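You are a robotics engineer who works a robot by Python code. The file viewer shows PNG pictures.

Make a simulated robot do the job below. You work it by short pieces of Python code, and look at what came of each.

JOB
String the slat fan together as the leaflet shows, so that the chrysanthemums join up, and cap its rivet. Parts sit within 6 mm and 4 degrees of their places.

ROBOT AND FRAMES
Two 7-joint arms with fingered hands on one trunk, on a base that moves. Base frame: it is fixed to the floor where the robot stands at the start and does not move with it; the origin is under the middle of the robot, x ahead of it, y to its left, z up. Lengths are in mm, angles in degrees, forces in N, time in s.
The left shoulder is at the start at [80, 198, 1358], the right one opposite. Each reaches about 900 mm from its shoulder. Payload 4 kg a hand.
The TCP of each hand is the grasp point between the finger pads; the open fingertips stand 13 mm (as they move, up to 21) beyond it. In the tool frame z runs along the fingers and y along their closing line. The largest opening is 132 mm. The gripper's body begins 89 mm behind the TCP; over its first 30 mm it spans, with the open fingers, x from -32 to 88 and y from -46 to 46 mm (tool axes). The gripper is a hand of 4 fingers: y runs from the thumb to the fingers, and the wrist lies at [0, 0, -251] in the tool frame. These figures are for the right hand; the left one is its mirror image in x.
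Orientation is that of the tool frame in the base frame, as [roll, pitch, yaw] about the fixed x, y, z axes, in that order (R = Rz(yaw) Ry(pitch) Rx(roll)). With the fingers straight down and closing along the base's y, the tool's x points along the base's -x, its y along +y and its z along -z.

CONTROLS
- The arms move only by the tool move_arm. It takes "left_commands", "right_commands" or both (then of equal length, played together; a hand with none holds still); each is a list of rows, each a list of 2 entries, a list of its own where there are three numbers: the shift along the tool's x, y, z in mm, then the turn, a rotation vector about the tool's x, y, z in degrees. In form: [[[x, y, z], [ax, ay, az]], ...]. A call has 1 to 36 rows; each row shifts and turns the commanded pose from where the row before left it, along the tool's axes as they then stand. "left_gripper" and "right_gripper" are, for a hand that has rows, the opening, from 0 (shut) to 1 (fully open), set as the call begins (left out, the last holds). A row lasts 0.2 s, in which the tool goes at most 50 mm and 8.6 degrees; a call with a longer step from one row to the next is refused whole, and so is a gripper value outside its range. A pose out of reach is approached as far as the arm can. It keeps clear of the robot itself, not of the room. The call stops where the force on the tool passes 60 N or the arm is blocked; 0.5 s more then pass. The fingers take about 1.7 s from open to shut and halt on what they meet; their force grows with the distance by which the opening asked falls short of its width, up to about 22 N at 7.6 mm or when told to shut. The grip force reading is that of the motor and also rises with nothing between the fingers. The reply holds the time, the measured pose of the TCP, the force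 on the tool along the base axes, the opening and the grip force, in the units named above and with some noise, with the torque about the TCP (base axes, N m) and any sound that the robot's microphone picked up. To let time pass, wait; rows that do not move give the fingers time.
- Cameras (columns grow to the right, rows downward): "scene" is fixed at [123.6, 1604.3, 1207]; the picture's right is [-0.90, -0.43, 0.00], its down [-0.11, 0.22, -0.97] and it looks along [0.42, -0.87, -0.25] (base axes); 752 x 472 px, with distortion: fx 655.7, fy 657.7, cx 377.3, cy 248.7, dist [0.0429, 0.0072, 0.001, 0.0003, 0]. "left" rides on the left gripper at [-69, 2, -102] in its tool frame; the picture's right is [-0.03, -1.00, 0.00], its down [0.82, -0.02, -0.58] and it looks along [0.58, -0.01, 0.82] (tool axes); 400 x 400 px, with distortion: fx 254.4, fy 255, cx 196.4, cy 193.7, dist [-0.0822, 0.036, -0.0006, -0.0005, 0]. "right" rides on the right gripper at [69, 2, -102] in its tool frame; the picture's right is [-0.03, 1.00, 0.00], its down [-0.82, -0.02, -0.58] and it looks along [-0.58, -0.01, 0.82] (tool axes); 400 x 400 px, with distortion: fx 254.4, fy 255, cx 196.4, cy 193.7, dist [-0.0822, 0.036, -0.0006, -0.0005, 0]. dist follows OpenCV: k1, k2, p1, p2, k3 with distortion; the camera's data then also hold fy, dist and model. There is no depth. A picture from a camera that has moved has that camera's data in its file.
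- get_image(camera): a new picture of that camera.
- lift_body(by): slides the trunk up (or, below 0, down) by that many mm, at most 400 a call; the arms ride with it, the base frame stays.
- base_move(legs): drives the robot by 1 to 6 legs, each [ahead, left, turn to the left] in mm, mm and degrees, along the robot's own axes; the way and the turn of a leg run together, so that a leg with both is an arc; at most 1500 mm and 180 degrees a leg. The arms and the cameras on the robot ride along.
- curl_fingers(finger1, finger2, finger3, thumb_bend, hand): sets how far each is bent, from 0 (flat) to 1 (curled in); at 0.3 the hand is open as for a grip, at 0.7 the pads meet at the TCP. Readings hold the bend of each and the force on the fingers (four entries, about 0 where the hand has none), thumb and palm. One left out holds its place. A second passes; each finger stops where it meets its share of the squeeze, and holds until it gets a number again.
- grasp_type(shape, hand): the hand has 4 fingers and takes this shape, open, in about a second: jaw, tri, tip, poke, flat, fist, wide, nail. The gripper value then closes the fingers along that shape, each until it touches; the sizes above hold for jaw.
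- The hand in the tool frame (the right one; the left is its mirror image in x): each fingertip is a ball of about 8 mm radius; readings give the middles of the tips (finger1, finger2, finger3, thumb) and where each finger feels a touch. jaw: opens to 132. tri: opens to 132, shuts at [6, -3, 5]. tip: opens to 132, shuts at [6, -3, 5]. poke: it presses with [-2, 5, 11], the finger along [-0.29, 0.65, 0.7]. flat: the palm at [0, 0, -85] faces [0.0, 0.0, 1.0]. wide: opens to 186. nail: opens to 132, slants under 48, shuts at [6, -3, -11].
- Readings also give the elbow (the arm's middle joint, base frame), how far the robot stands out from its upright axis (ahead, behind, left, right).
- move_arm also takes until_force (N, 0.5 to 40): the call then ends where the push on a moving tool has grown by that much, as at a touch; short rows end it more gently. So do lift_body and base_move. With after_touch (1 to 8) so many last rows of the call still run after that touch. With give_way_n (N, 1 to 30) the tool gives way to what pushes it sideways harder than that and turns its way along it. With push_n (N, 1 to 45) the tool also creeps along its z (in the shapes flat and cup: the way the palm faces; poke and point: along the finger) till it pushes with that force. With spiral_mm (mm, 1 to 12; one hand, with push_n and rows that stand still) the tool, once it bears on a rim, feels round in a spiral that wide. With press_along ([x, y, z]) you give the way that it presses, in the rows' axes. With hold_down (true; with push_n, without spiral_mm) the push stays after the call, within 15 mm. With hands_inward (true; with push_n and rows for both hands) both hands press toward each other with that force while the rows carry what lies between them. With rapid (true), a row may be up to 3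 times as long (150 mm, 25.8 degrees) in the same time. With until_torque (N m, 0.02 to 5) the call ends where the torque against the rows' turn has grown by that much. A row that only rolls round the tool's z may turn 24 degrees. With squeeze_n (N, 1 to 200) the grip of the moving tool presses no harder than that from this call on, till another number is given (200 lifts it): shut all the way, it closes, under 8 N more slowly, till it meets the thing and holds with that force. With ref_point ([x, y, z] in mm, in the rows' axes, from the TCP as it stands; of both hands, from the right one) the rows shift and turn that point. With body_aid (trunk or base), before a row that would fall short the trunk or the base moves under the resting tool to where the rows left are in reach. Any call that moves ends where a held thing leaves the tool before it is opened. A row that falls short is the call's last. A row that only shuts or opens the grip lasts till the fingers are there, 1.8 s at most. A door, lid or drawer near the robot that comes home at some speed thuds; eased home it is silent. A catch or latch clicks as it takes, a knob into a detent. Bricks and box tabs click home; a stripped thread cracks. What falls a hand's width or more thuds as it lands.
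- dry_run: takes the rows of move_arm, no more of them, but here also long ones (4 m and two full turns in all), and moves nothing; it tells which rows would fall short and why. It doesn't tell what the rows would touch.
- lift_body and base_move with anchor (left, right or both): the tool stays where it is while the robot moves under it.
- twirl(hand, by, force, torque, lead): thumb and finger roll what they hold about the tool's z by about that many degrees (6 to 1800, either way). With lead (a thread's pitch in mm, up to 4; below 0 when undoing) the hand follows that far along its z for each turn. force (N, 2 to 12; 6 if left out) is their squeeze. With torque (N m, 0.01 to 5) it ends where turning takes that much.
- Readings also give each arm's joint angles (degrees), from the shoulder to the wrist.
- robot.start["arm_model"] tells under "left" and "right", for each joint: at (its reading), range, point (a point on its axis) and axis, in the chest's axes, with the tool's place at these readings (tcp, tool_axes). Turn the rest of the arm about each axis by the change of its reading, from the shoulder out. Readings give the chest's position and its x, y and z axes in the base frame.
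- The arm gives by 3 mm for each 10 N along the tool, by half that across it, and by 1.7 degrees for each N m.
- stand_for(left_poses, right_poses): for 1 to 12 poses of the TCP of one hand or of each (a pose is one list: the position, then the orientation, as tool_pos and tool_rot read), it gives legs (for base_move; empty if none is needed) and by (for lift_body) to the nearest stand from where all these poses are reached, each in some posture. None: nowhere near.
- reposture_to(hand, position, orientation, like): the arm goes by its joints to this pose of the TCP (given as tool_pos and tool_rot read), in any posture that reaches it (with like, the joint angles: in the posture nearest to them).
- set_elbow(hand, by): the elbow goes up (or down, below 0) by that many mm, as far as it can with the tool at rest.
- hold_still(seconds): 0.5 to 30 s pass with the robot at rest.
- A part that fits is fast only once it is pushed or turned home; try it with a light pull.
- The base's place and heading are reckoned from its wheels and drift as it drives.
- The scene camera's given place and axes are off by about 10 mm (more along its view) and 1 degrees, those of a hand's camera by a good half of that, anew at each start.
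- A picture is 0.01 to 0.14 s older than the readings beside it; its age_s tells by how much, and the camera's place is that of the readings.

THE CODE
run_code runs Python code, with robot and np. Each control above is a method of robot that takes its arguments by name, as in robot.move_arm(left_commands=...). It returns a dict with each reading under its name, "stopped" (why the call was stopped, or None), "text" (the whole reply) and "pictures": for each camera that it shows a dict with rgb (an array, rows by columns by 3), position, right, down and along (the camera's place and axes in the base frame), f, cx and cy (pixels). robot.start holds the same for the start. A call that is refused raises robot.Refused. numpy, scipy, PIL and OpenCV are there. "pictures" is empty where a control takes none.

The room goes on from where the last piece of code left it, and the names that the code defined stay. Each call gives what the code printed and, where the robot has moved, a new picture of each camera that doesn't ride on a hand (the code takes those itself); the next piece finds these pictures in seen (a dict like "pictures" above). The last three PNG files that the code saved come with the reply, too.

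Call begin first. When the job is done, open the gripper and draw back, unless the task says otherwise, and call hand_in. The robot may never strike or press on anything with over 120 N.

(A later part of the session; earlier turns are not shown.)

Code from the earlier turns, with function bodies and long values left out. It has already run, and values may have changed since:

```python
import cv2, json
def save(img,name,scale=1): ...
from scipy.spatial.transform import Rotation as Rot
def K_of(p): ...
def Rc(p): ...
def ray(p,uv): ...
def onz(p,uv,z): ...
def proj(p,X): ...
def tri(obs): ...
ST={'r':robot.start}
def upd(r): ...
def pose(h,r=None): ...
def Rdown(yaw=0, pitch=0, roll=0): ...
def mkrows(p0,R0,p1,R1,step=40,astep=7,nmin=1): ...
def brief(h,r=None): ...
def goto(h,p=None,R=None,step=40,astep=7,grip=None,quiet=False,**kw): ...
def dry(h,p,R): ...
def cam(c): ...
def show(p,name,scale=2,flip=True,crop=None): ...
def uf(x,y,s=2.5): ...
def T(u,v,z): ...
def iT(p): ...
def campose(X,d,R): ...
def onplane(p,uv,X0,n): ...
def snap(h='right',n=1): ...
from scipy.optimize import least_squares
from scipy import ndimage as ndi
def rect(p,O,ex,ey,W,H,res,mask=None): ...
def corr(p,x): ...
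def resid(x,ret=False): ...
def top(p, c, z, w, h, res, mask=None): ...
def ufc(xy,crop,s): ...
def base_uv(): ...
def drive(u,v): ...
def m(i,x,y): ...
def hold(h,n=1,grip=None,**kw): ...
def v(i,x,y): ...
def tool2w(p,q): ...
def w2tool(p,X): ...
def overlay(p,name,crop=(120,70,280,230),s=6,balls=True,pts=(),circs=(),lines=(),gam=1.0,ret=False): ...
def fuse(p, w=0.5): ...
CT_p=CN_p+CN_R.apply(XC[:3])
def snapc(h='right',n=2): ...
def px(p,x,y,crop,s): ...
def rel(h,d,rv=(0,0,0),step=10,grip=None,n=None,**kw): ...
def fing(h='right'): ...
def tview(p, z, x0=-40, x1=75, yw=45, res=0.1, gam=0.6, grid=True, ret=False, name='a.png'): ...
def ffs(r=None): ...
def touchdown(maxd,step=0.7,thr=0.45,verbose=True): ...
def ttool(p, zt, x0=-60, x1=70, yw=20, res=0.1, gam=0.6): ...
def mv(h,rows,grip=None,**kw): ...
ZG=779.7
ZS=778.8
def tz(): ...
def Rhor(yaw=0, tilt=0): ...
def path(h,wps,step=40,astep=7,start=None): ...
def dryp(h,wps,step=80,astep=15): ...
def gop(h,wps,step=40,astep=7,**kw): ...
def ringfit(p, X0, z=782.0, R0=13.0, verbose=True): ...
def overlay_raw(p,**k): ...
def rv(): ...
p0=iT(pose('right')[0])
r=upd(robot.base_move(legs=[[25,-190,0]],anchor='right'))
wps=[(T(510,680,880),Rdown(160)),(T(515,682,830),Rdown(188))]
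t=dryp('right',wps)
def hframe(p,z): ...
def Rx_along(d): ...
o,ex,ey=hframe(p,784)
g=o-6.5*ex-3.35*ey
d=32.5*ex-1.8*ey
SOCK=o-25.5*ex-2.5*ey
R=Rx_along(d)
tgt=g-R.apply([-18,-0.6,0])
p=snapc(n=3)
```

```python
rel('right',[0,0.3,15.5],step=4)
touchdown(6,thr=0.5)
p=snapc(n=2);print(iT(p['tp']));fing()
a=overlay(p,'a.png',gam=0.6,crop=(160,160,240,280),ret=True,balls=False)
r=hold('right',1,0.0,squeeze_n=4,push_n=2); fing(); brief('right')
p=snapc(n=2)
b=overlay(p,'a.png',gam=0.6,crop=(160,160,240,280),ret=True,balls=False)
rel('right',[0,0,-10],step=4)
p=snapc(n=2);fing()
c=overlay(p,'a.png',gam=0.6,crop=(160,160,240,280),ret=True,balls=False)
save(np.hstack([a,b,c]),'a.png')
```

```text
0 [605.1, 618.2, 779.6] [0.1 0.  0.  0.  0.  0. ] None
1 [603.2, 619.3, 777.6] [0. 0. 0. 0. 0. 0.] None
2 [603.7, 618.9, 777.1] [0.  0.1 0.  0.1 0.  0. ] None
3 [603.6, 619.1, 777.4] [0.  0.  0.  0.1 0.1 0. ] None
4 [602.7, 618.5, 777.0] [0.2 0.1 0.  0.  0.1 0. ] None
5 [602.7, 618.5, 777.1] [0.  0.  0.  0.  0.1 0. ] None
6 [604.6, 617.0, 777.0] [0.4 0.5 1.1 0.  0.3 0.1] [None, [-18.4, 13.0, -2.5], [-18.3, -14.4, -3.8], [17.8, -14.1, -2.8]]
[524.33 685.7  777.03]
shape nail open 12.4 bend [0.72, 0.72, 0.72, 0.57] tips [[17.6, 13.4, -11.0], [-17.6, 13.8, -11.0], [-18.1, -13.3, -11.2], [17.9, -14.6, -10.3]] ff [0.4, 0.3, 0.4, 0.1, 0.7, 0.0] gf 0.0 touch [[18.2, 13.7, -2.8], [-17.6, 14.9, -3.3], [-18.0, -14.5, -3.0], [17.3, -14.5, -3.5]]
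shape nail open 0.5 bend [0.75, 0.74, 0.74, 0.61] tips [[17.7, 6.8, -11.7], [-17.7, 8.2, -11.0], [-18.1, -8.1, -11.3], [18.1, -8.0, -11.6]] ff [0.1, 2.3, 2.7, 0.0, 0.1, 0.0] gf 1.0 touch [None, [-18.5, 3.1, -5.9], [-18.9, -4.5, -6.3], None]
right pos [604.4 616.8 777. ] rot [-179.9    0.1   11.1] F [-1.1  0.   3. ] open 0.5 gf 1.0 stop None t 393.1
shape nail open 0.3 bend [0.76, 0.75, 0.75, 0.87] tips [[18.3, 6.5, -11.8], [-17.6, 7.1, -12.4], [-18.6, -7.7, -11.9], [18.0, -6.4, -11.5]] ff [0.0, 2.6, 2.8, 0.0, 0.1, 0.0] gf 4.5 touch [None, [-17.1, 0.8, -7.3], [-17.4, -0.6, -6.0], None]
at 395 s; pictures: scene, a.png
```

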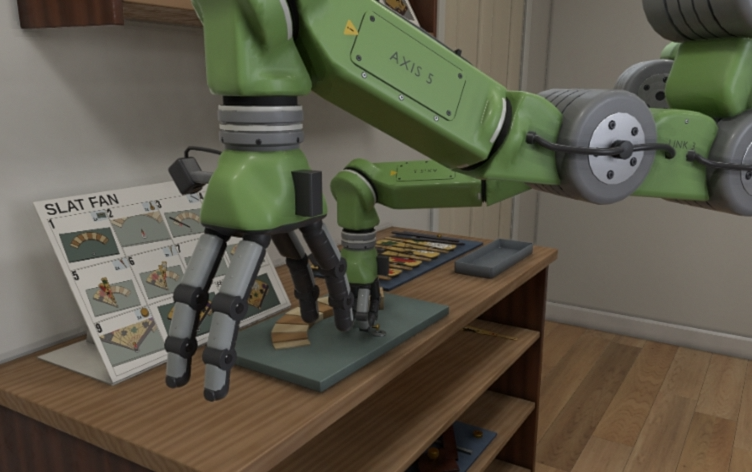

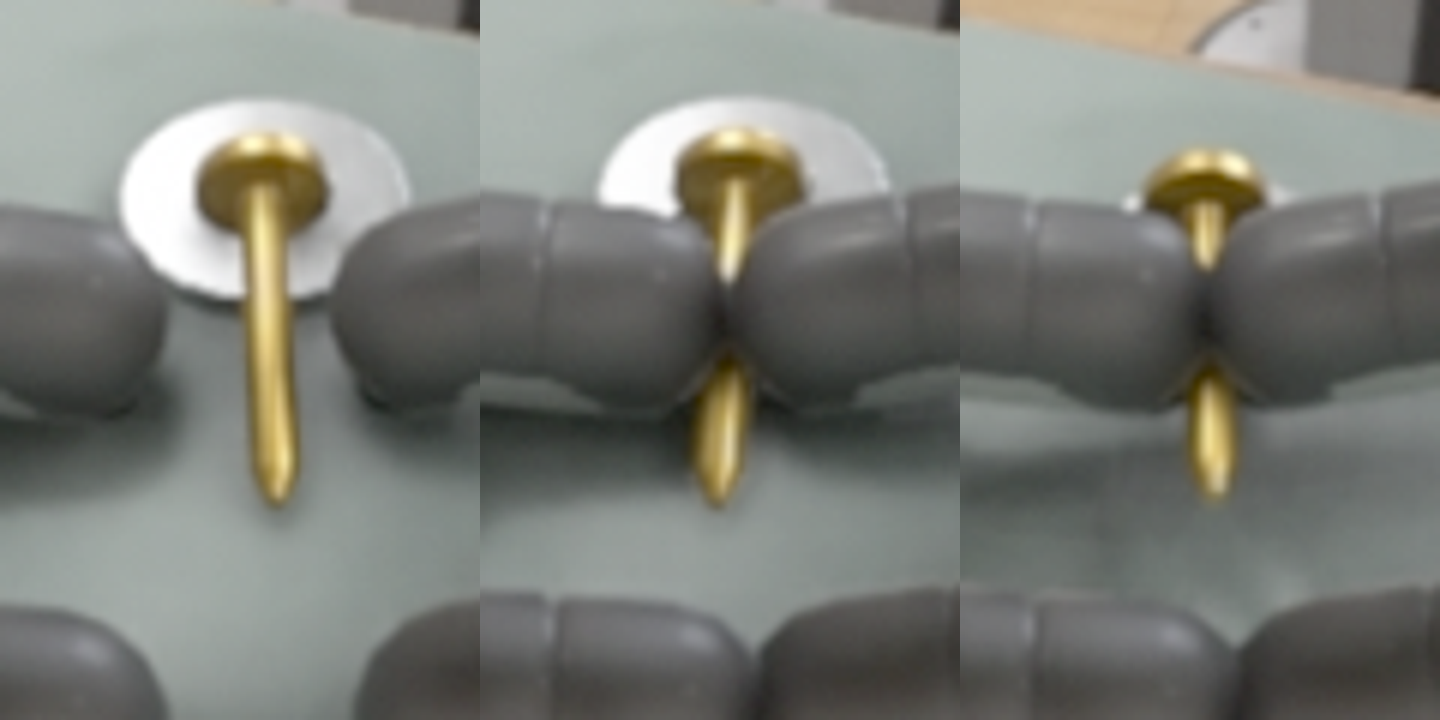

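```python
HEAD=np.array([-36.9,-0.4,-5.6]);Xs=np.r_[SOCK[:2],782.6]
R=Rhor(0,0);tgt=Xs+[0,0,7]-R.apply(HEAD)
p0,R0=pose('right')
wps=[(p0+[0,0,45],R0),(tgt+[0,0,45],Rhor(10,45)),(tgt+[0,0,25],R),(tgt,R)]
t=dryp('right',wps);print(t)
if t.startswith('every'):
    gop('right',wps,step=15)
    p=snapc(n=2);fing();print(iT(tool2w(p,HEAD)),iT(Xs),ST['r']['right_joint angles'],ST['r']['time'])
    save(overlay_raw(p,crop=(150,170,250,300),s=8,balls=False,gam=0.7,circs=[(Xs,13),(Xs,6.3),(tool2w(p,HEAD),6)]),'a.png')
```

```text
every row is in reach
shape nail open 0.0 bend [0.76, 0.76, 0.76, 0.87] tips [[17.9, 4.7, -12.3], [-17.6, 6.5, -12.0], [-18.6, -6.6, -11.2], [18.0, -6.4, -11.5]] ff [0.1, 0.0, 0.0, 0.0, 0.1, 0.1] gf 4.0 touch None
[487.51 677.39 790.95] [488.22 677.51 782.6 ] [-38.6, 7.2, -11.4, 74.5, 53.3, 48.9, 17.5] 400.0
at 400 s; pictures: scene, a.png
```

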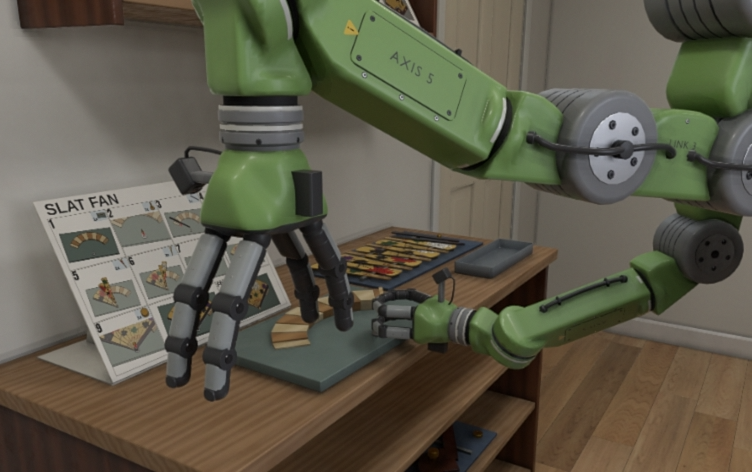

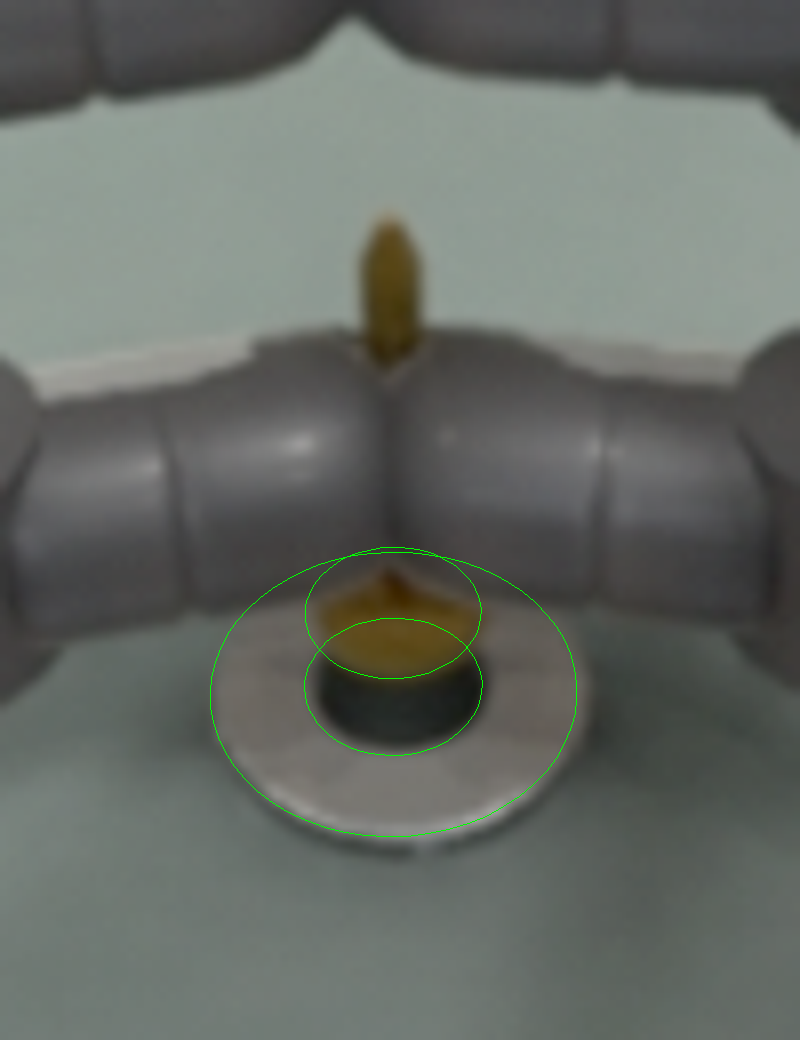

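```python
ims=[]
rel('right',[-4.5,0.4,0],step=2);p=rv();fing()
rel('right',[-1.5,0,0]);p=rv()
save(np.hstack(ims),'a.png')
```

```text
[487.55 676.54 786.82] [0.1 0.1 0.  0.  0.1 0. ] [-0.12, 0.11, 0.43] [52.1, 49.3, 18.8] 401.3
shape nail open 0.0 bend [0.76, 0.76, 0.76, 0.87] tips [[17.9, 4.7, -12.3], [-17.6, 6.5, -12.0], [-18.6, -6.6, -11.2], [18.0, -6.4, -11.5]] ff [0.1, 0.1, 0.0, 0.0, 0.1, 0.0] gf 3.5 touch None
[488.21 675.09 784.74] [0.  0.1 0.  0.1 0.  0. ] [0.3, -0.4, -0.27] [51.6, 49.4, 19.4] 402.3
at 402 s; pictures: scene, a.png
```

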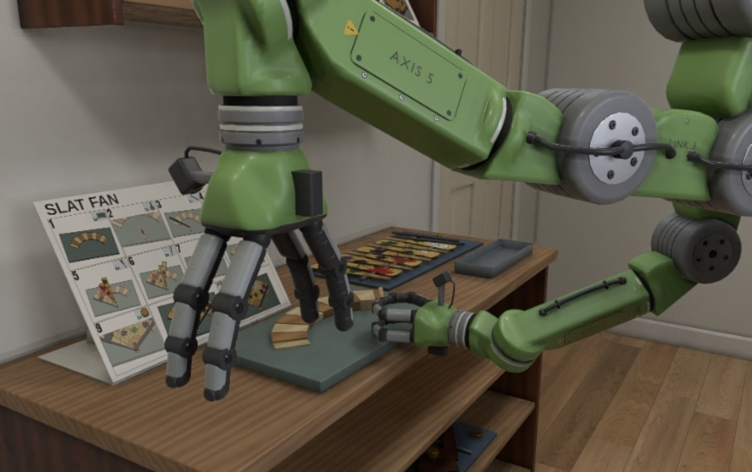

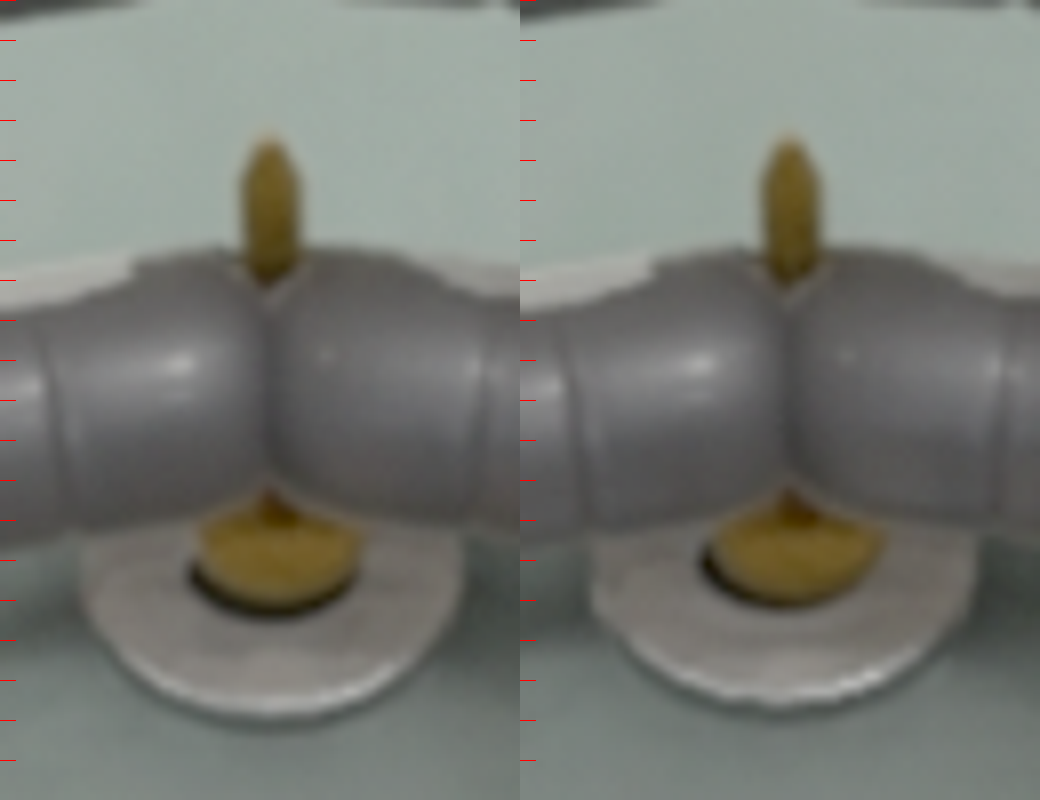

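```python
ims=[]
rel('right',[0.3,-1.0,0]);p=rv()
rel('right',[-1.3,0,0]);p=rv()
rel('right',[-1.0,0,0]);p=rv()
save(np.hstack(ims),'a.png')
```

```text
[487.92 677.63 785.11] [0.  0.  0.1 0.1 0.1 0. ] [0.01, 0.16, 0.14] [51.8, 49.5, 19.2] 403.4
[487.79 677.66 783.89] [0.  0.  0.1 0.  0.  0. ] [-0.2, -0.23, -0.35] [51.6, 49.7, 19.3] 404.4
[487.31 677.6  783.23] [0.1 0.  0.  0.  0.1 0. ] [0.31, 0.25, -0.08] [51.3, 49.8, 19.6] 405.5
at 406 s; pictures: scene, a.png
```

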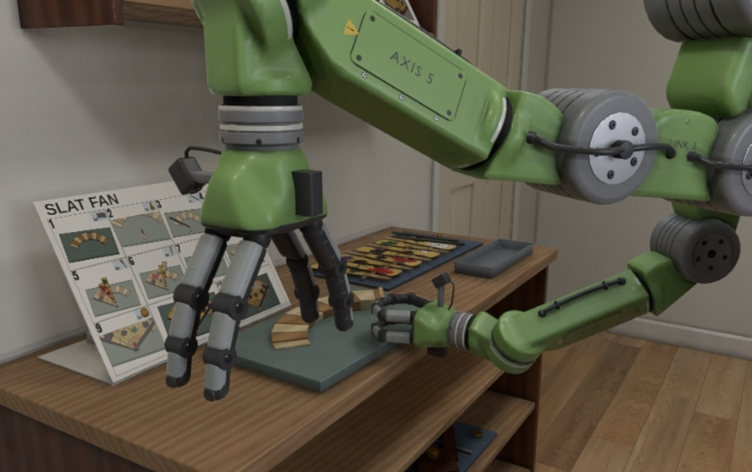

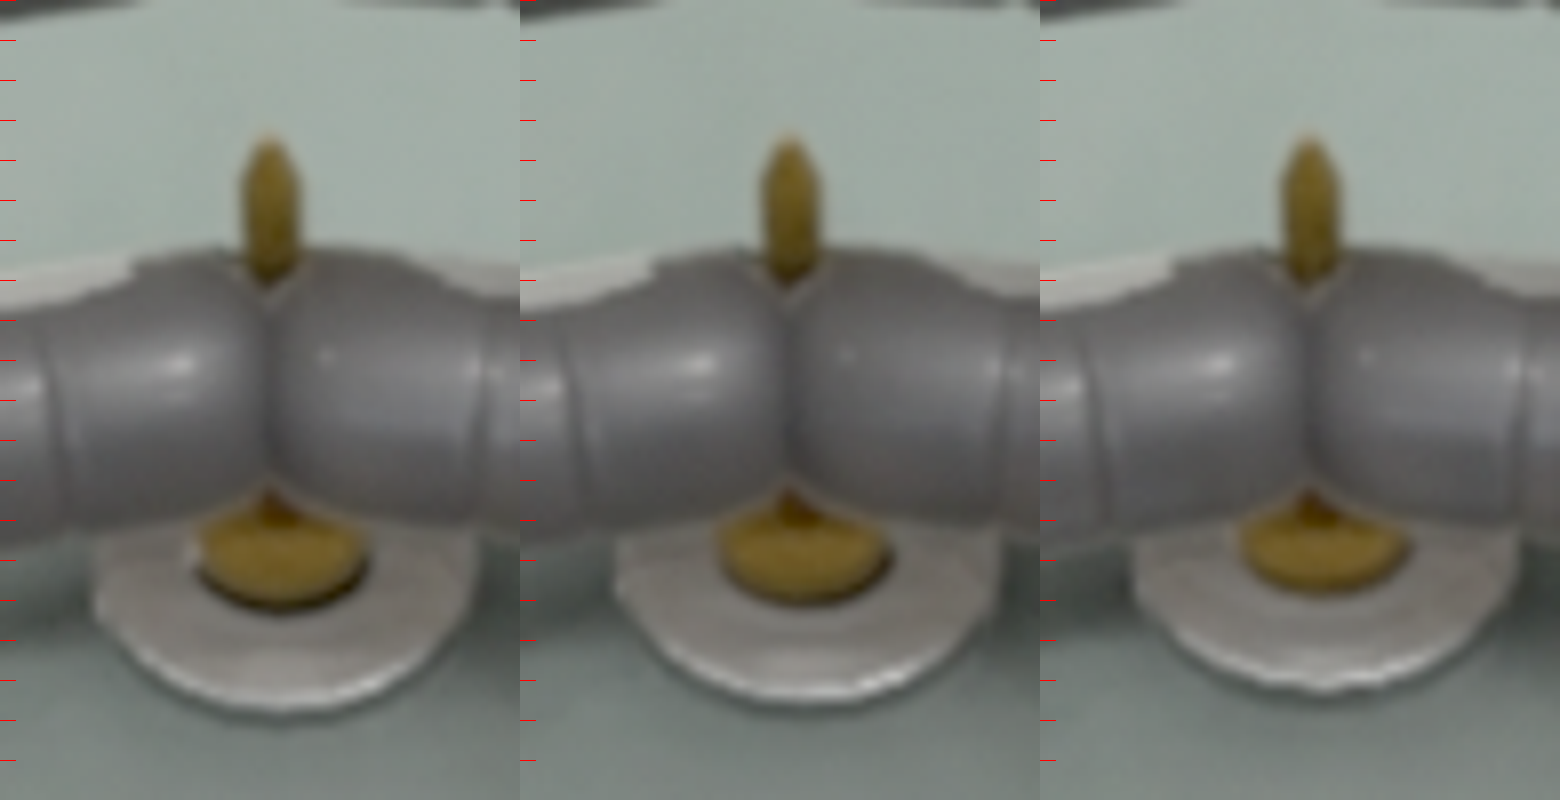

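```python
ims=[]
rel('right',[-0.8,0.3,0]);p=rv()
for i in range(3):
    r=upd(robot.hold_still(seconds=1.0)); print(r['right_mean force'])
    if r['right_mean force'][2]>0.9: break
    rel('right',[-0.8,0,0]);p=rv()
fing()
save(np.hstack(ims[-3:]),'a.png')
```

```text
[488.07 675.93 781.55] [0.  0.1 3.  0.  0.  0. ] [0.59, 0.34, 0.35] [50.9, 49.9, 20.1] 406.7
[0.38, 0.24, 0.24]
[487.1  677.08 781.3 ] [0.1 0.  0.1 0.1 0.  0. ] [0.26, -0.32, 0.06] [50.7, 50.0, 20.3] 408.8
[0.09, -0.03, -0.27]
[488.06 677.71 780.73] [0.  0.1 3.1 0.  0.  0. ] [-0.11, -0.11, -0.42] [50.6, 50.1, 20.4] 410.7
[0.32, 0.02, 0.06]
[487.59 677.25 779.46] [0.1 0.1 0.  0.1 0.  0.1] [-0.15, 0.11, 1.12] [50.3, 50.1, 20.7] 412.7
shape nail open 0.0 bend [0.76, 0.76, 0.76, 0.87] tips [[17.9, 4.7, -12.3], [-17.6, 6.5, -12.0], [-18.6, -6.6, -11.2], [18.0, -6.4, -11.5]] ff [0.1, 0.1, 0.0, 0.1, 0.0, 0.1] gf 3.8 touch None
at 413 s; pictures: scene, a.png
```

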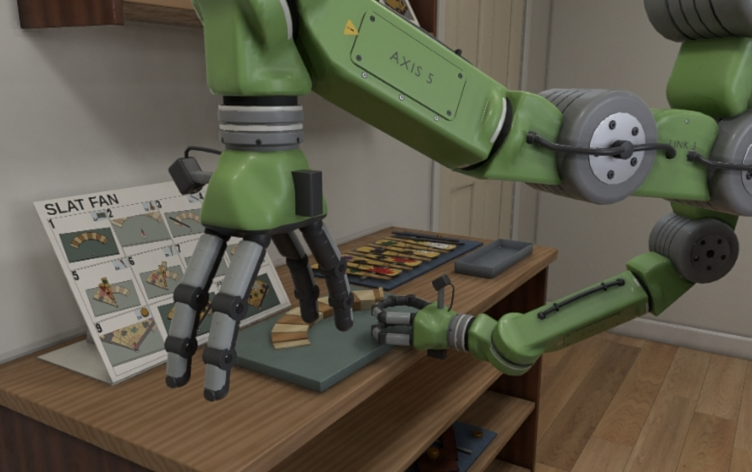

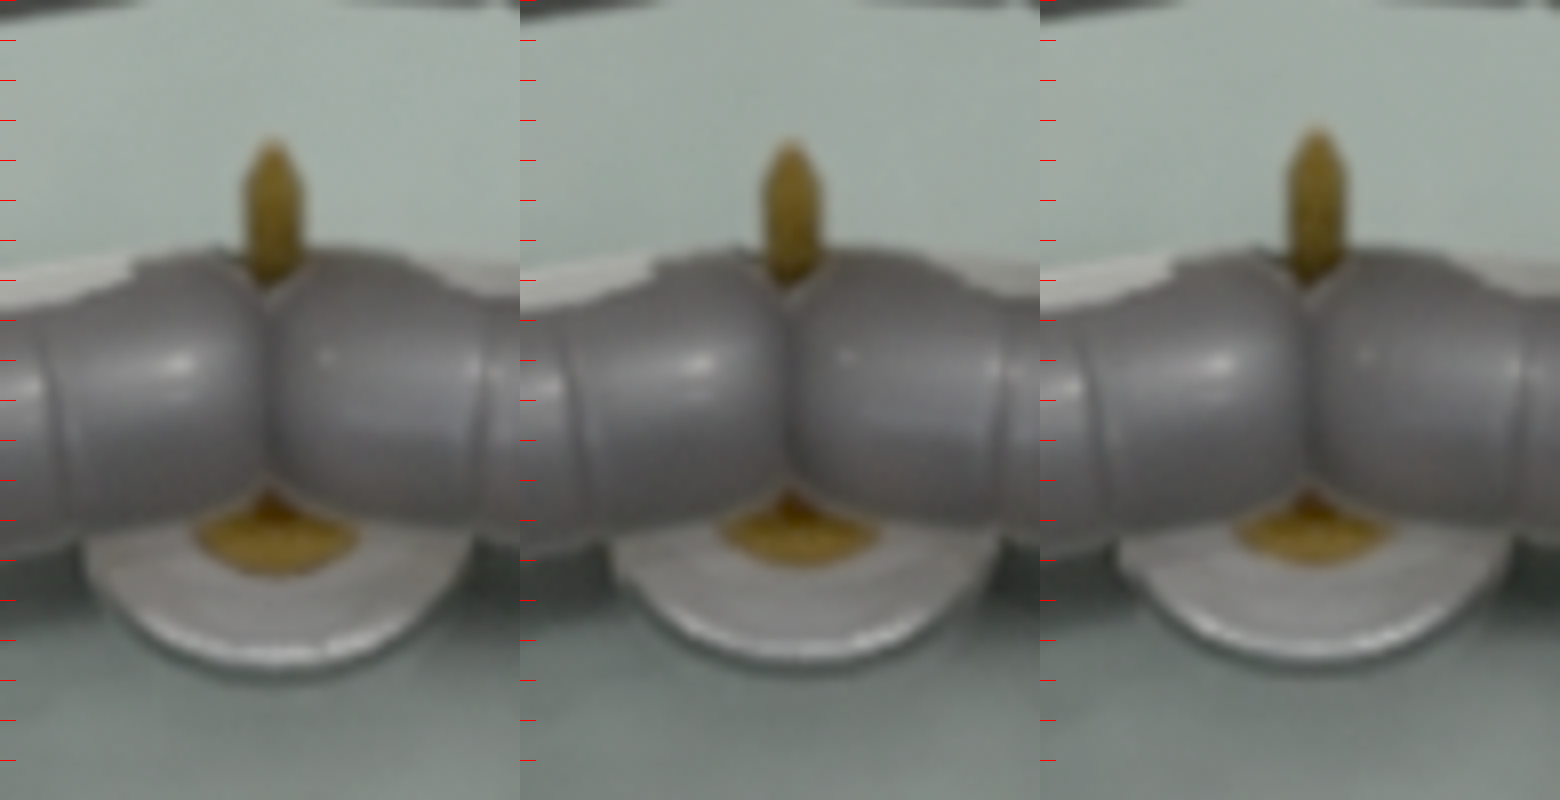

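```python
ims=[]
hold('right',3,0.0,squeeze_n=2);fing()
hold('right',3,0.0,squeeze_n=1);p=rv();fing()
hold('right',1,4/132,squeeze_n=1);p=rv();fing()
save(np.hstack(ims[-3:]),'a.png')
```

```text
shape nail open 0.0 bend [0.76, 0.76, 0.76, 0.86] tips [[17.5, 5.8, -11.4], [-17.6, 6.5, -12.0], [-18.6, -6.6, -11.2], [18.1, -6.9, -10.9]] ff [0.0, 0.0, 0.0, 0.1, 0.0, 0.0] gf 1.7 touch None
[487.55 677.24 779.47] [0.  0.  1.  0.1 0.  0. ] [0.07, 0.27, 0.21] [50.3, 50.1, 20.7] 414.8
shape nail open 0.0 bend [0.75, 0.76, 0.75, 0.86] tips [[17.5, 5.8, -11.4], [-17.4, 6.2, -11.2], [-18.6, -6.6, -11.2], [18.1, -7.9, -11.3]] ff [0.0, 0.0, 1.0, 0.1, 0.0, 0.0] gf 0.9 touch [None, None, [-17.5, 0.2, -5.0], None]
[487.54 677.28 779.47] [0.  0.  0.  0.1 0.  0.1] [0.65, -0.2, -0.17] [50.3, 50.1, 20.7] 416.2
shape nail open 3.6 bend [0.73, 0.73, 0.73, 0.6] tips [[17.9, 9.9, -10.5], [-18.1, 10.0, -10.5], [-17.6, -9.9, -11.2], [18.0, -10.3, -10.9]] ff [0.0, 0.0, 0.0, 0.1, 0.0, 0.1] gf 0.1 touch None
at 416 s; pictures: scene, a.png
```

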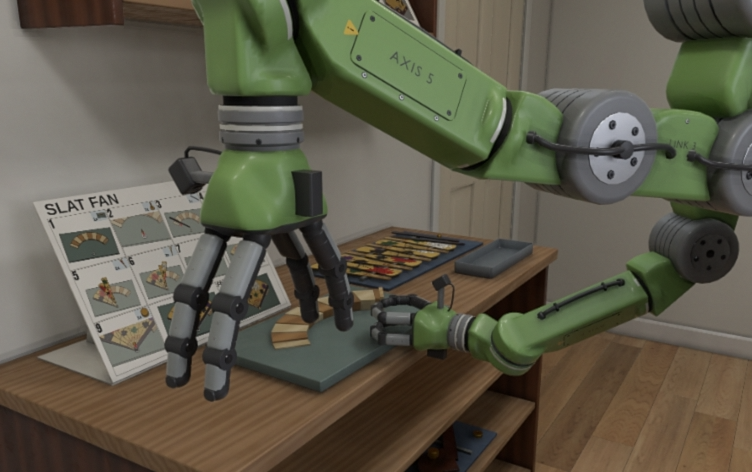

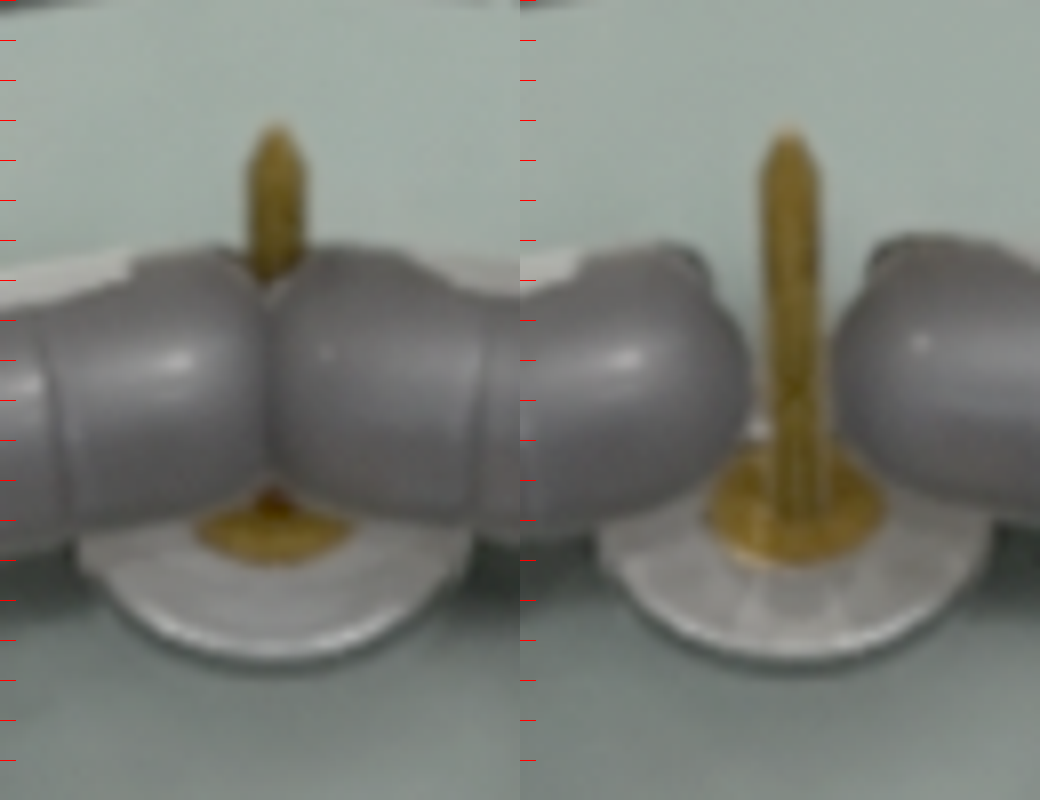

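```python
hold('right',1,12/132);hold('right',1,30/132); upd(robot.hold_still(seconds=0.5))
PV=[snapc(n=3)]
rel('right',[50,0,0],step=10)
wps=[(T(490,677,890),Rhor(10,45)),(T(520,677,880),Rdown(150))]
t=dryp('right',wps);print(t)
assert t.startswith('every')
gop('right',wps)
upd(robot.base_move(legs=[[120,0,0]],anchor='right'));print(base_uv())
ims=[]
for yaw in (90,30,-30,-80):
    R=Rdown(-7+yaw,0);pp=campose(Xs+[0,0,20],185,R)
    t=dry('right',pp,R)
    if not t.startswith('every'): print(t); continue
    goto('right',pp,R,quiet=True);p=snapc(n=3);PV.append(p)
    ims.append(overlay(p,'x',crop=(160,150,240,250),s=5,balls=False,ret=True,pts=[Xs,Xs+[0,0,31.5]]))
save(np.hstack(ims),'a.png')
```

```text
every row is in reach
[ 31.66 680.03  -0.5 ]
at 438 s; pictures: scene, a.png
```

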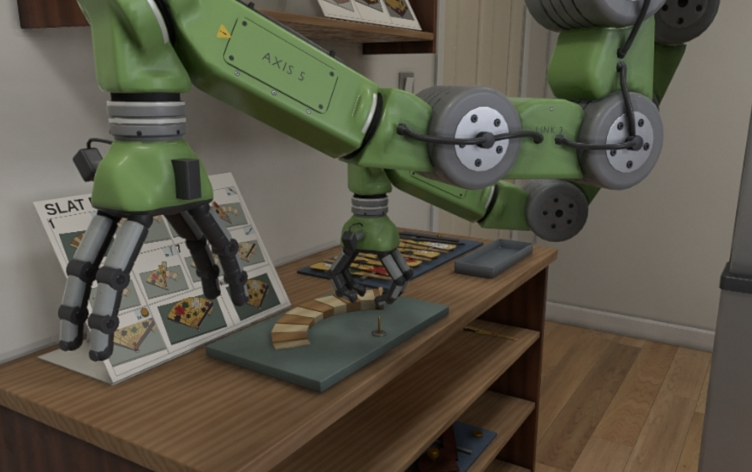

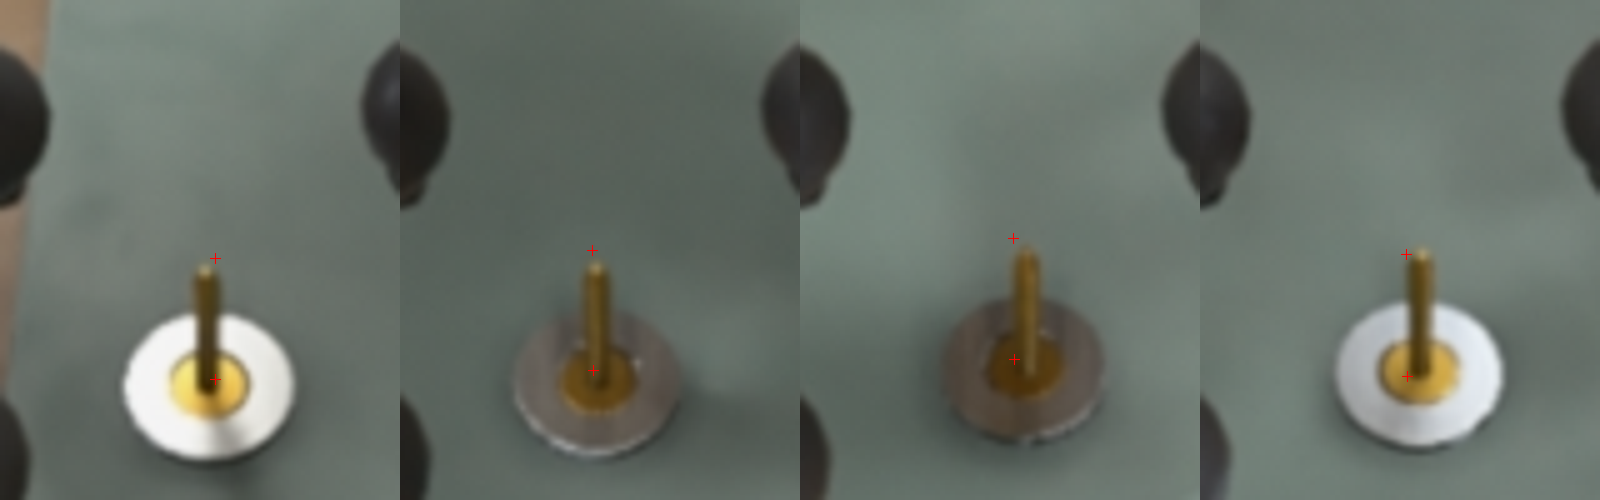

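```python
cr=(160,150,240,250)
tips=[(206,268),(197,265),(226,251),(222,252)];foot=[(208.5,385),(197.5,382),(225.5,369),(219.5,374)]
PT,e=tri([(p,ufc(t,cr,5)) for p,t in zip(PV[1:],tips)]);print(iT(PT),np.array(e))
PF,e=tri([(p,ufc(t,cr,5)) for p,t in zip(PV[1:],foot)]);print(iT(PF),np.array(e))
print(ST['r']['chest position'],base_uv(),iT(pose('left')[0]))
import pickle
def dump():
    pickle.dump({k:globals()[k] for k in ('XC','CN_p','CT_p','PT','PF','STEP')},open('cal.pkl','wb'))
dump()
```

```text
[486.59 676.31 813.08] [0.58 0.74 0.85 0.55]
[486.74 676.51 781.84] [0.73 0.64 0.66 0.38]
[114.6, 669.1, 1316.7] [ 31.46 680.    -0.5 ] [ 370.64 1233.46 1012.3 ]
at 438 s; pictures: none, as the robot has not moved
```

```python
ZPL,ZRING,ZTIP=780.0,782.4,813.2
def outline(kind):
    xs=np.arange(3,198,4.0)
    w=(8.0+np.clip(xs-48,0,None)*0.113) if kind=='s' else (8.0+xs*0.0145)
    sl=np.gradient(w,xs)
    P=[np.c_[xs,w],np.c_[xs,-w]];N=[np.c_[-sl,np.ones_like(xs)],np.c_[-sl,-np.ones_like(xs)]]
    th=np.radians(np.arange(100,261,8));n=np.c_[np.cos(th),np.sin(th)];P.append(8*n);N.append(n)
    th=np.radians(np.arange(0,360,20));n=np.c_[np.cos(th),np.sin(th)];P.append(2.5*n);N.append(-n)
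    grp=np.concatenate([np.full(len(q),i) for i,q in enumerate(P)])
    P=np.vstack(P);N=np.vstack(N);return P,N/np.linalg.norm(N,axis=1,keepdims=True),grp
def occl(p,X,rad=10.0):
    # True where the line of sight to X passes a finger
    C=CT_p;Xt=p['tR'].inv().apply(np.array(X)-p['tp']);d=Xt-C;d/=np.linalg.norm(d,axis=1,keepdims=True)
    bad=np.zeros(len(Xt),bool)
    for t in p['tips']:
        s=np.sign(t[1]);nail=t[2]<-3
        k=t+np.array([0,s*21,-5.6] if nail else [0,s*15,-15])
        segs=np.vstack([np.linspace(t,k,6),np.linspace(k,k+[0,s*22,-22],6),np.linspace(k+[0,s*22,-22],[t[0],s*38,-89],8)])
        for i,q in enumerate(segs):
            bad|=np.linalg.norm(np.cross(q-C,d),axis=1)<(rad if i<5 else rad+2.5)
    return bad
def sample(img,uv): return ndi.map_coordinates(img,[uv[:,1],uv[:,0]],order=1,mode='nearest')
def fit_slat(p,O,ex,ey,x0,kind,rng=(5,2.5,1.2,1.2),feat=None,use=(0,1,2,3),xmax=200):
    # plane O+a*ex+b*ey; x0=(a,b,deg) of the hole and of the direction hole->tip
    P,N,grp=outline(kind);k=np.isin(grp,use)&(P[:,0]<xmax);P,N,grp=P[k],N[k],grp[k]
    rgb=p['rgb'].astype(float)
    F=feat if feat is not None else (rgb[...,0]-rgb[...,2] if kind=='g' else rgb[...,0]-0.5*rgb[...,2])
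    x=np.array(x0,float)
    for r_ in rng:
        c,s_=np.cos(np.radians(x[2])),np.sin(np.radians(x[2]));Rm=np.array([[c,-s_],[s_,c]])
        Q=P@Rm.T+x[:2];Nn=N@Rm.T;ts=np.arange(-r_-0.6,r_+0.61,0.1)
        S=Q[:,None,:]+ts[None,:,None]*Nn[:,None,:];X=O+S[...,0:1]*ex+S[...,1:2]*ey
        uv=proj(p,X.reshape(-1,3));pr=sample(F,uv).reshape(len(Q),-1)
        inb=((uv>1)&(uv<398)).all(1).reshape(len(Q),-1).all(1)
        g=-ndi.gaussian_filter1d(pr,3,axis=1,order=1)[:,6:-6];j=g.argmax(1);t=ts[6:-6][j];gm=g.max(1)
        ok=inb&~occl(p,O+Q[:,0:1]*ex+Q[:,1:2]*ey)&(j>0)&(j<g.shape[1]-1)&(gm>0.25*np.percentile(gm,70))
        if r_>2.6: ok&=grp!=3
        E=Q+t[:,None]*Nn
        def f(y):
            c,s_=np.cos(np.radians(y[2])),np.sin(np.radians(y[2]));Rm=np.array([[c,-s_],[s_,c]])
            res=((E-(P@Rm.T+y[:2]))*(N@Rm.T)).sum(1)-np.where(grp==3,y[4],y[3]+y[5]*np.clip(P[:,0],0,None)/100)
            return np.r_[res[ok],0.7*y[3],0.7*y[4],0.5*y[5]]
        so=least_squares(f,np.r_[x,0,0,0],loss='cauchy',f_scale=0.3 if r_<2 else 0.8);x=so.x[:3]
    res=so.fun[:-3]
    return x,dict(n=int(ok.sum()),nh=int((ok&(grp>=2)).sum()),rms=float(np.sqrt(np.median(res**2))),dw=so.x[3:],E=O+E[ok,0:1]*ex+E[ok,1:2]*ey,Q=O+Q[:,0:1]*ex+Q[:,1:2]*ey)
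def drawfit(p,info,crop=(130,0,270,400),s=3,gam=0.6):
    im=overlay(p,'x',crop=crop,s=s,balls=False,ret=True,gam=gam)
    for X,col in ((info['Q'],(255,0,0)),(info['E'],(0,255,0))):
        for u,v in proj(p,X): cv2.circle(im,(int(round((crop[2]-0.5-u)*s)),int(round((crop[3]-0.5-v)*s))),1,col,-1)
    return im
EU,EV=T(1,0,0),T(0,1,0)
def locate(p,x0,kind,**k):
    x,info=fit_slat(p,np.array([0,0,ZG if kind=='g' else ZS]),EU,EV,x0,kind,**k)
    print('fit',x,'n',info['n'],info['nh'],'rms %.2f'%info['rms'],'dw',info['dw']);return x,info
def grip_pose(x,z,hx=56.0):
    d=T(np.cos(np.radians(x[2])),np.sin(np.radians(x[2])),0);R=Rx_along(-d)
    pos=T(x[0],x[1],0)-R.apply([hx,-0.6,0]);pos[2]=z;return pos,R
goto('right',T(520,560,900),Rdown(-7,0))
upd(robot.lift_body(by=-70,anchor='right'))
drive(105,170)
upd(robot.grasp_type(shape='jaw',hand='right'));hold('right',1,21/132); upd(robot.hold_still(seconds=1.2))
XG2=np.array([670,-35,-0.5])
pos,R=grip_pose(XG2,815)
print(dry('right',pos,R))
goto('right',pos+[0,0,50],R,quiet=True);goto('right',pos,R,step=20)
p=snapc(n=3);XG2,info=locate(p,XG2,'g',rng=(7,4,2,1.2))
save(drawfit(p,info,crop=(60,0,340,400)),'a.png')
```

```text
right pos [582.9 490.4 899.5] rot [179.6  -0.1 173.1] F [-0.2 -0.5 -0.9] open 27.9 gf 0.1 stop None t 440.3
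base [102.55 179.03   0.1 ] None
every row is in reach
right fingertips at the last pose, as now bent (base frame): [[701.0, -103.0, 810.0], [737.0, -106.0, 810.0], [732.0, -143.0, 810.0], [695.0, -139.0, 810.0]]
right pos [ 716.5 -123.2  815.6] rot [179.8   0.  172.5] F [-0.1  0.1  0. ] open 20.9 gf 0.1 stop None t 453.9
fit [665.32 -40.41  -0.28] n 113 39 rms 0.17 dw [-0.36  0.26  0.2 ]
at 454 s; pictures: scene, a.png
```

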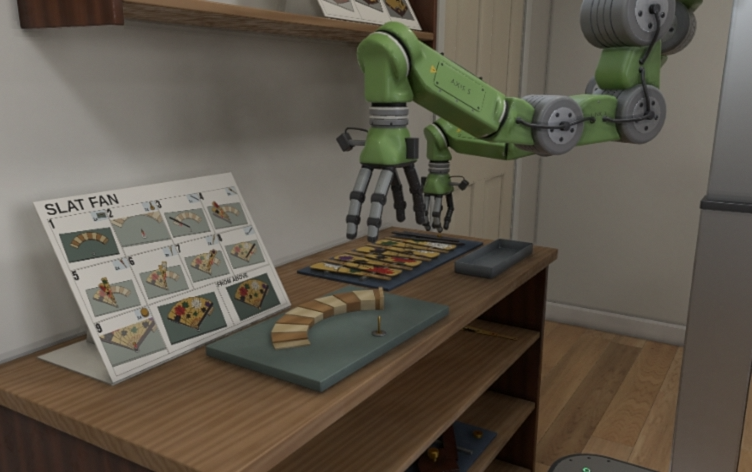

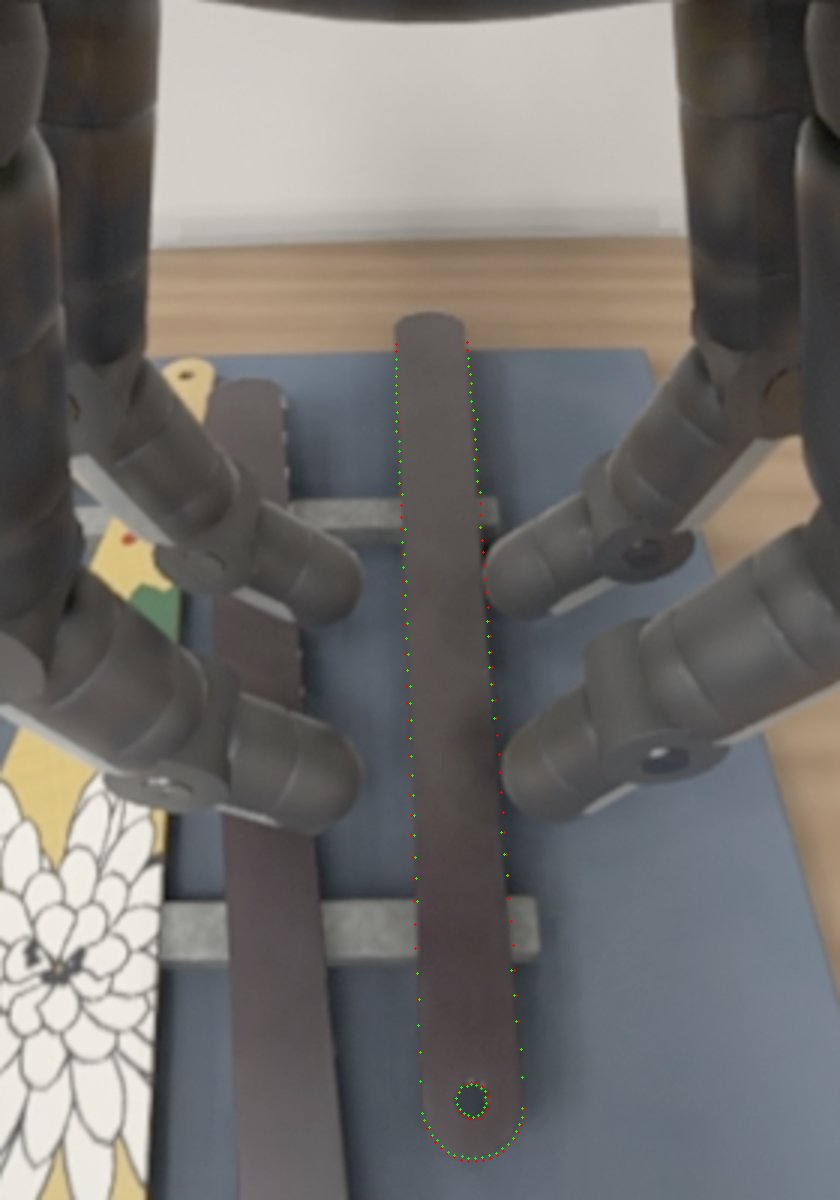

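```python
def tsq(): print('  tp',iT(pose('right')[0]),'ff',ffs(),'open',ST['r']['right_opening'],'touch',ST['r'].get('right_touch'))
def align(x,kind,z,hx=56,n=2,tol=0.6,**k):
    # look, then move so that the slat's hole is at (hx,-0.6) in the tool, at height z
    for i in range(n):
        p=snapc(n=2);x,info=locate(p,x,kind,**k)
        pos,R=grip_pose(x,z,hx)
        d=p['tR'].inv().apply(pos-p['tp']);rv_=np.degrees((p['tR'].inv()*R).as_rotvec())
        print('  corr',d,rv_)
        if np.abs(d).max()<tol and np.abs(rv_).max()<0.4: break
        rel('right',d,rv_,step=8)
    return x,p,info
XG1,_=locate(p,[640,-17,7],'g',rng=(7,4,2,1.2))
XG2,p,info=align(XG2,'g',800,hx=60,n=2)
rel('right',[0,0,8.5],step=3);tsq()
hold('right',1,32/132,squeeze_n=6);tsq();hold('right',1,41/132);tsq()
rel('right',[0,0,-25],step=8)
p=snapc(n=2);XG2,info=locate(p,XG2,'g');XG1,_=locate(p,XG1+[0,7,-3],'g',rng=(7,4,2,1.2))
show(p,'a.png',2.5)
```

```text
fit [652.02 -13.56   7.9 ] n 46 1 rms 0.17 dw [-0.13  0.   -0.12]
fit [665.4  -40.42  -0.26] n 116 39 rms 0.17 dw [-0.31  0.22  0.08]
  corr [ 0.41 -4.67 15.99] [ 0.12  0.06 -0.27]
fit [665.5  -39.91  -0.15] n 122 39 rms 0.18 dw [-0.32  0.18  0.09]
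  corr [0.83 1.16 0.93] [ 0.1   0.07 -0.35]
  tp [726.76 -38.11 791.7 ] ff [0.  0.  0.1 0.  0.  0.1] open 20.9 touch None
  tp [726.68 -38.23 791.8 ] ff [0.1 0.  0.  0.  0.1 0.1] open 31.1 touch None
  tp [726.68 -38.23 791.8 ] ff [0.2 0.1 0.  0.1 0.1 0.1] open 40.1 touch None
fit [665.57 -40.65  -0.15] n 123 39 rms 0.18 dw [-0.34  0.17  0.03]
fit [662.77  -4.11   4.85] n 71 20 rms 0.28 dw [-0.18 -0.03  0.23]
at 461 s; pictures: scene, a.png
```

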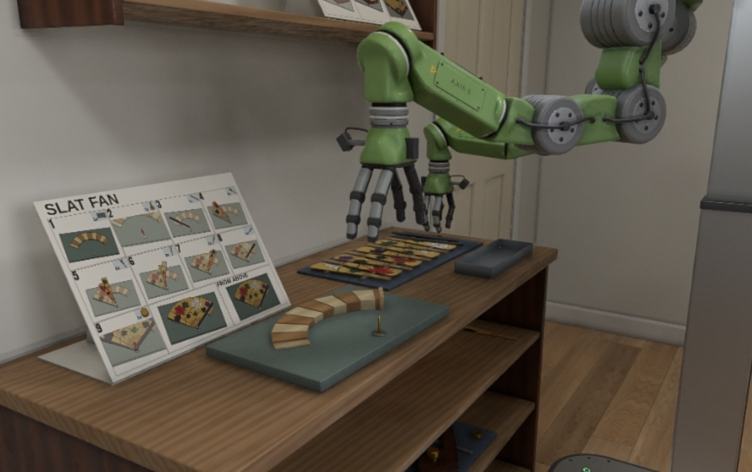

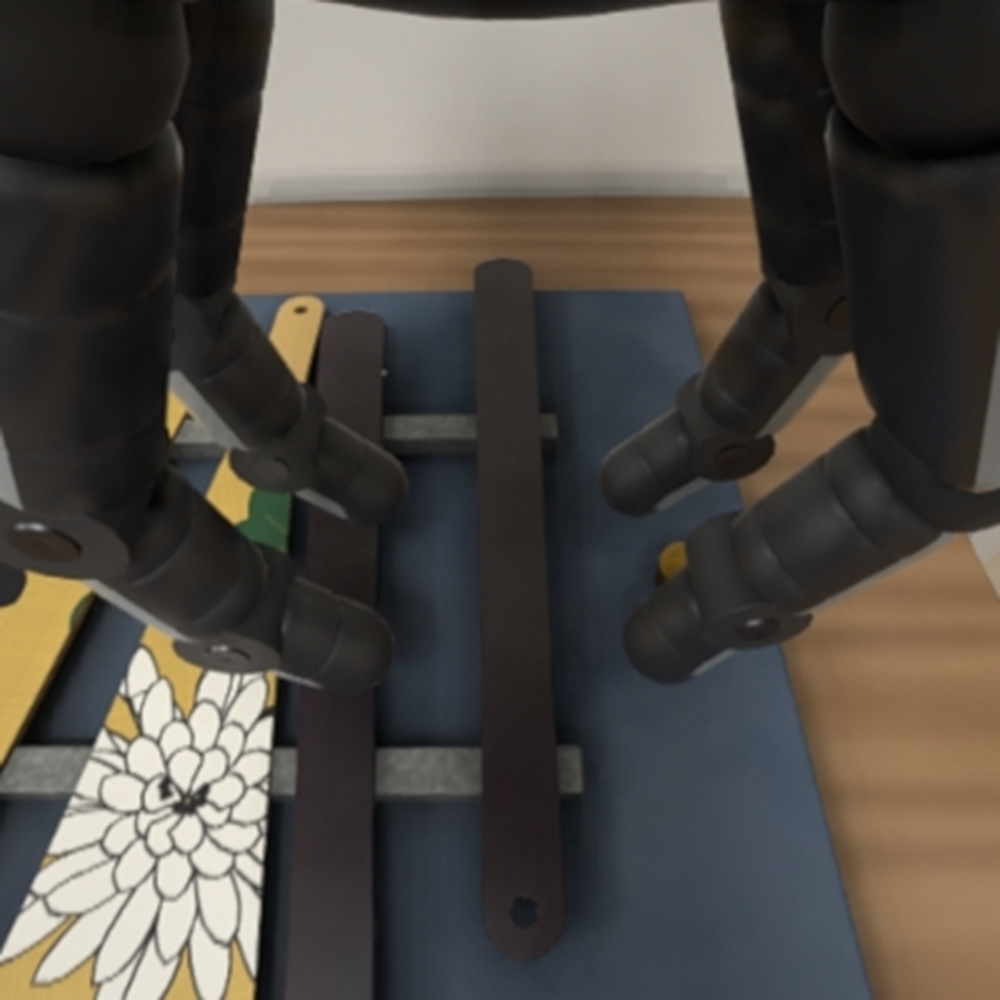

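```python
def to_nail(o):
    upd(robot.grasp_type(shape='nail',hand='right'));hold('right',1,o/132); upd(robot.hold_still(seconds=1.2))
def lower_to(zlow,back=0.5):
    # lower the fingers' underside (TCP z + 3.2) to zlow, or until a touch
    p=snapc(n=1);z=p['tp'][2]+3.2
    d=z-(ZS+0.3)
    if d>0: rel('right',[0,0,d],step=4)
    else: d=0
    z-=d;hit=False
    while z>zlow+0.05:
        s_=min(0.6,z-zlow);rel('right',[0,0,s_]);z-=s_
        if ffs().max()>0.3:
            upd(robot.hold_still(seconds=0.5))
            if ffs().max()>0.3: hit=True;break
    print('  lowered to',round(z,1),'hit',hit);tsq()
    if hit:
        for i in range(4):
            rel('right',[0,0,-back]);z+=back;upd(robot.hold_still(seconds=0.5))
            if ffs().max()<0.22: break
        print('  backed to',round(z,1));tsq()
    return z
to_nail(18.5)
XG2,p,info=align(XG2,'g',786,hx=60,n=3)
lower_to(774.5)
r=hold('right',1,0.0,squeeze_n=6);tsq()
p=snapc(n=2);tsq();fing()
show(p,'a.png',2.5)
```

```text
fit [665.63 -40.64  -0.17] n 119 39 rms 0.15 dw [-0.34  0.2   0.04]
  corr [-0.37 -1.74 30.73] [-0.09 -0.43  0.18]
fit [665.89 -39.59  -0.21] n 113 39 rms 0.12 dw [-0.26  0.19 -0.02]
  corr [1.17 1.29 0.63] [-0.3   0.14  0.21]
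fit [665.38 -40.88  -0.14] n 110 39 rms 0.13 dw [-0.29  0.14  0.01]
  corr [-0.47 -0.08 -0.92] [ 0.09 -0.14 -0.32]
  lowered to 774.5 hit True
  tp [726.4  -40.07 773.1 ] ff [0.7 0.  0.1 0.  0.  0.1] open 17.4 touch [[20.0, 30.7, -7.7], None, None, None]
  backed to 775.0
  tp [726.68 -39.94 773.3 ] ff [0.1 0.  0.1 0.  0.  0. ] open 17.4 touch None
  tp [726.35 -38.87 774.  ] ff [3.7 4.2 4.5 0.  3.5 0. ] open 12.2 touch [[17.3, 7.6, -4.8], [-20.7, 8.8, -3.7], [-19.9, -9.0, -4.9], [19.4, -8.1, -4.9]]
  tp [726.35 -38.87 774.  ] ff [4.  4.2 4.8 0.  3.6 0. ] open 12.1 touch [[18.6, 7.7, -5.2], [-21.0, 9.6, -4.6], [-20.6, -8.8, -4.2], [18.8, -8.2, -5.1]]
shape nail open 12.1 bend [0.72, 0.72, 0.72, 0.57] tips [[17.6, 12.7, -11.4], [-18.2, 13.4, -11.5], [-18.1, -14.5, -10.4], [18.1, -13.0, -11.2]] ff [4.0, 4.2, 4.8, 0.0, 3.6, 0.0] gf 6.2 touch [[18.6, 7.7, -5.2], [-21.0, 9.6, -4.6], [-20.6, -8.8, -4.2], [18.8, -8.2, -5.1]]
at 477 s; pictures: scene, a.png
```

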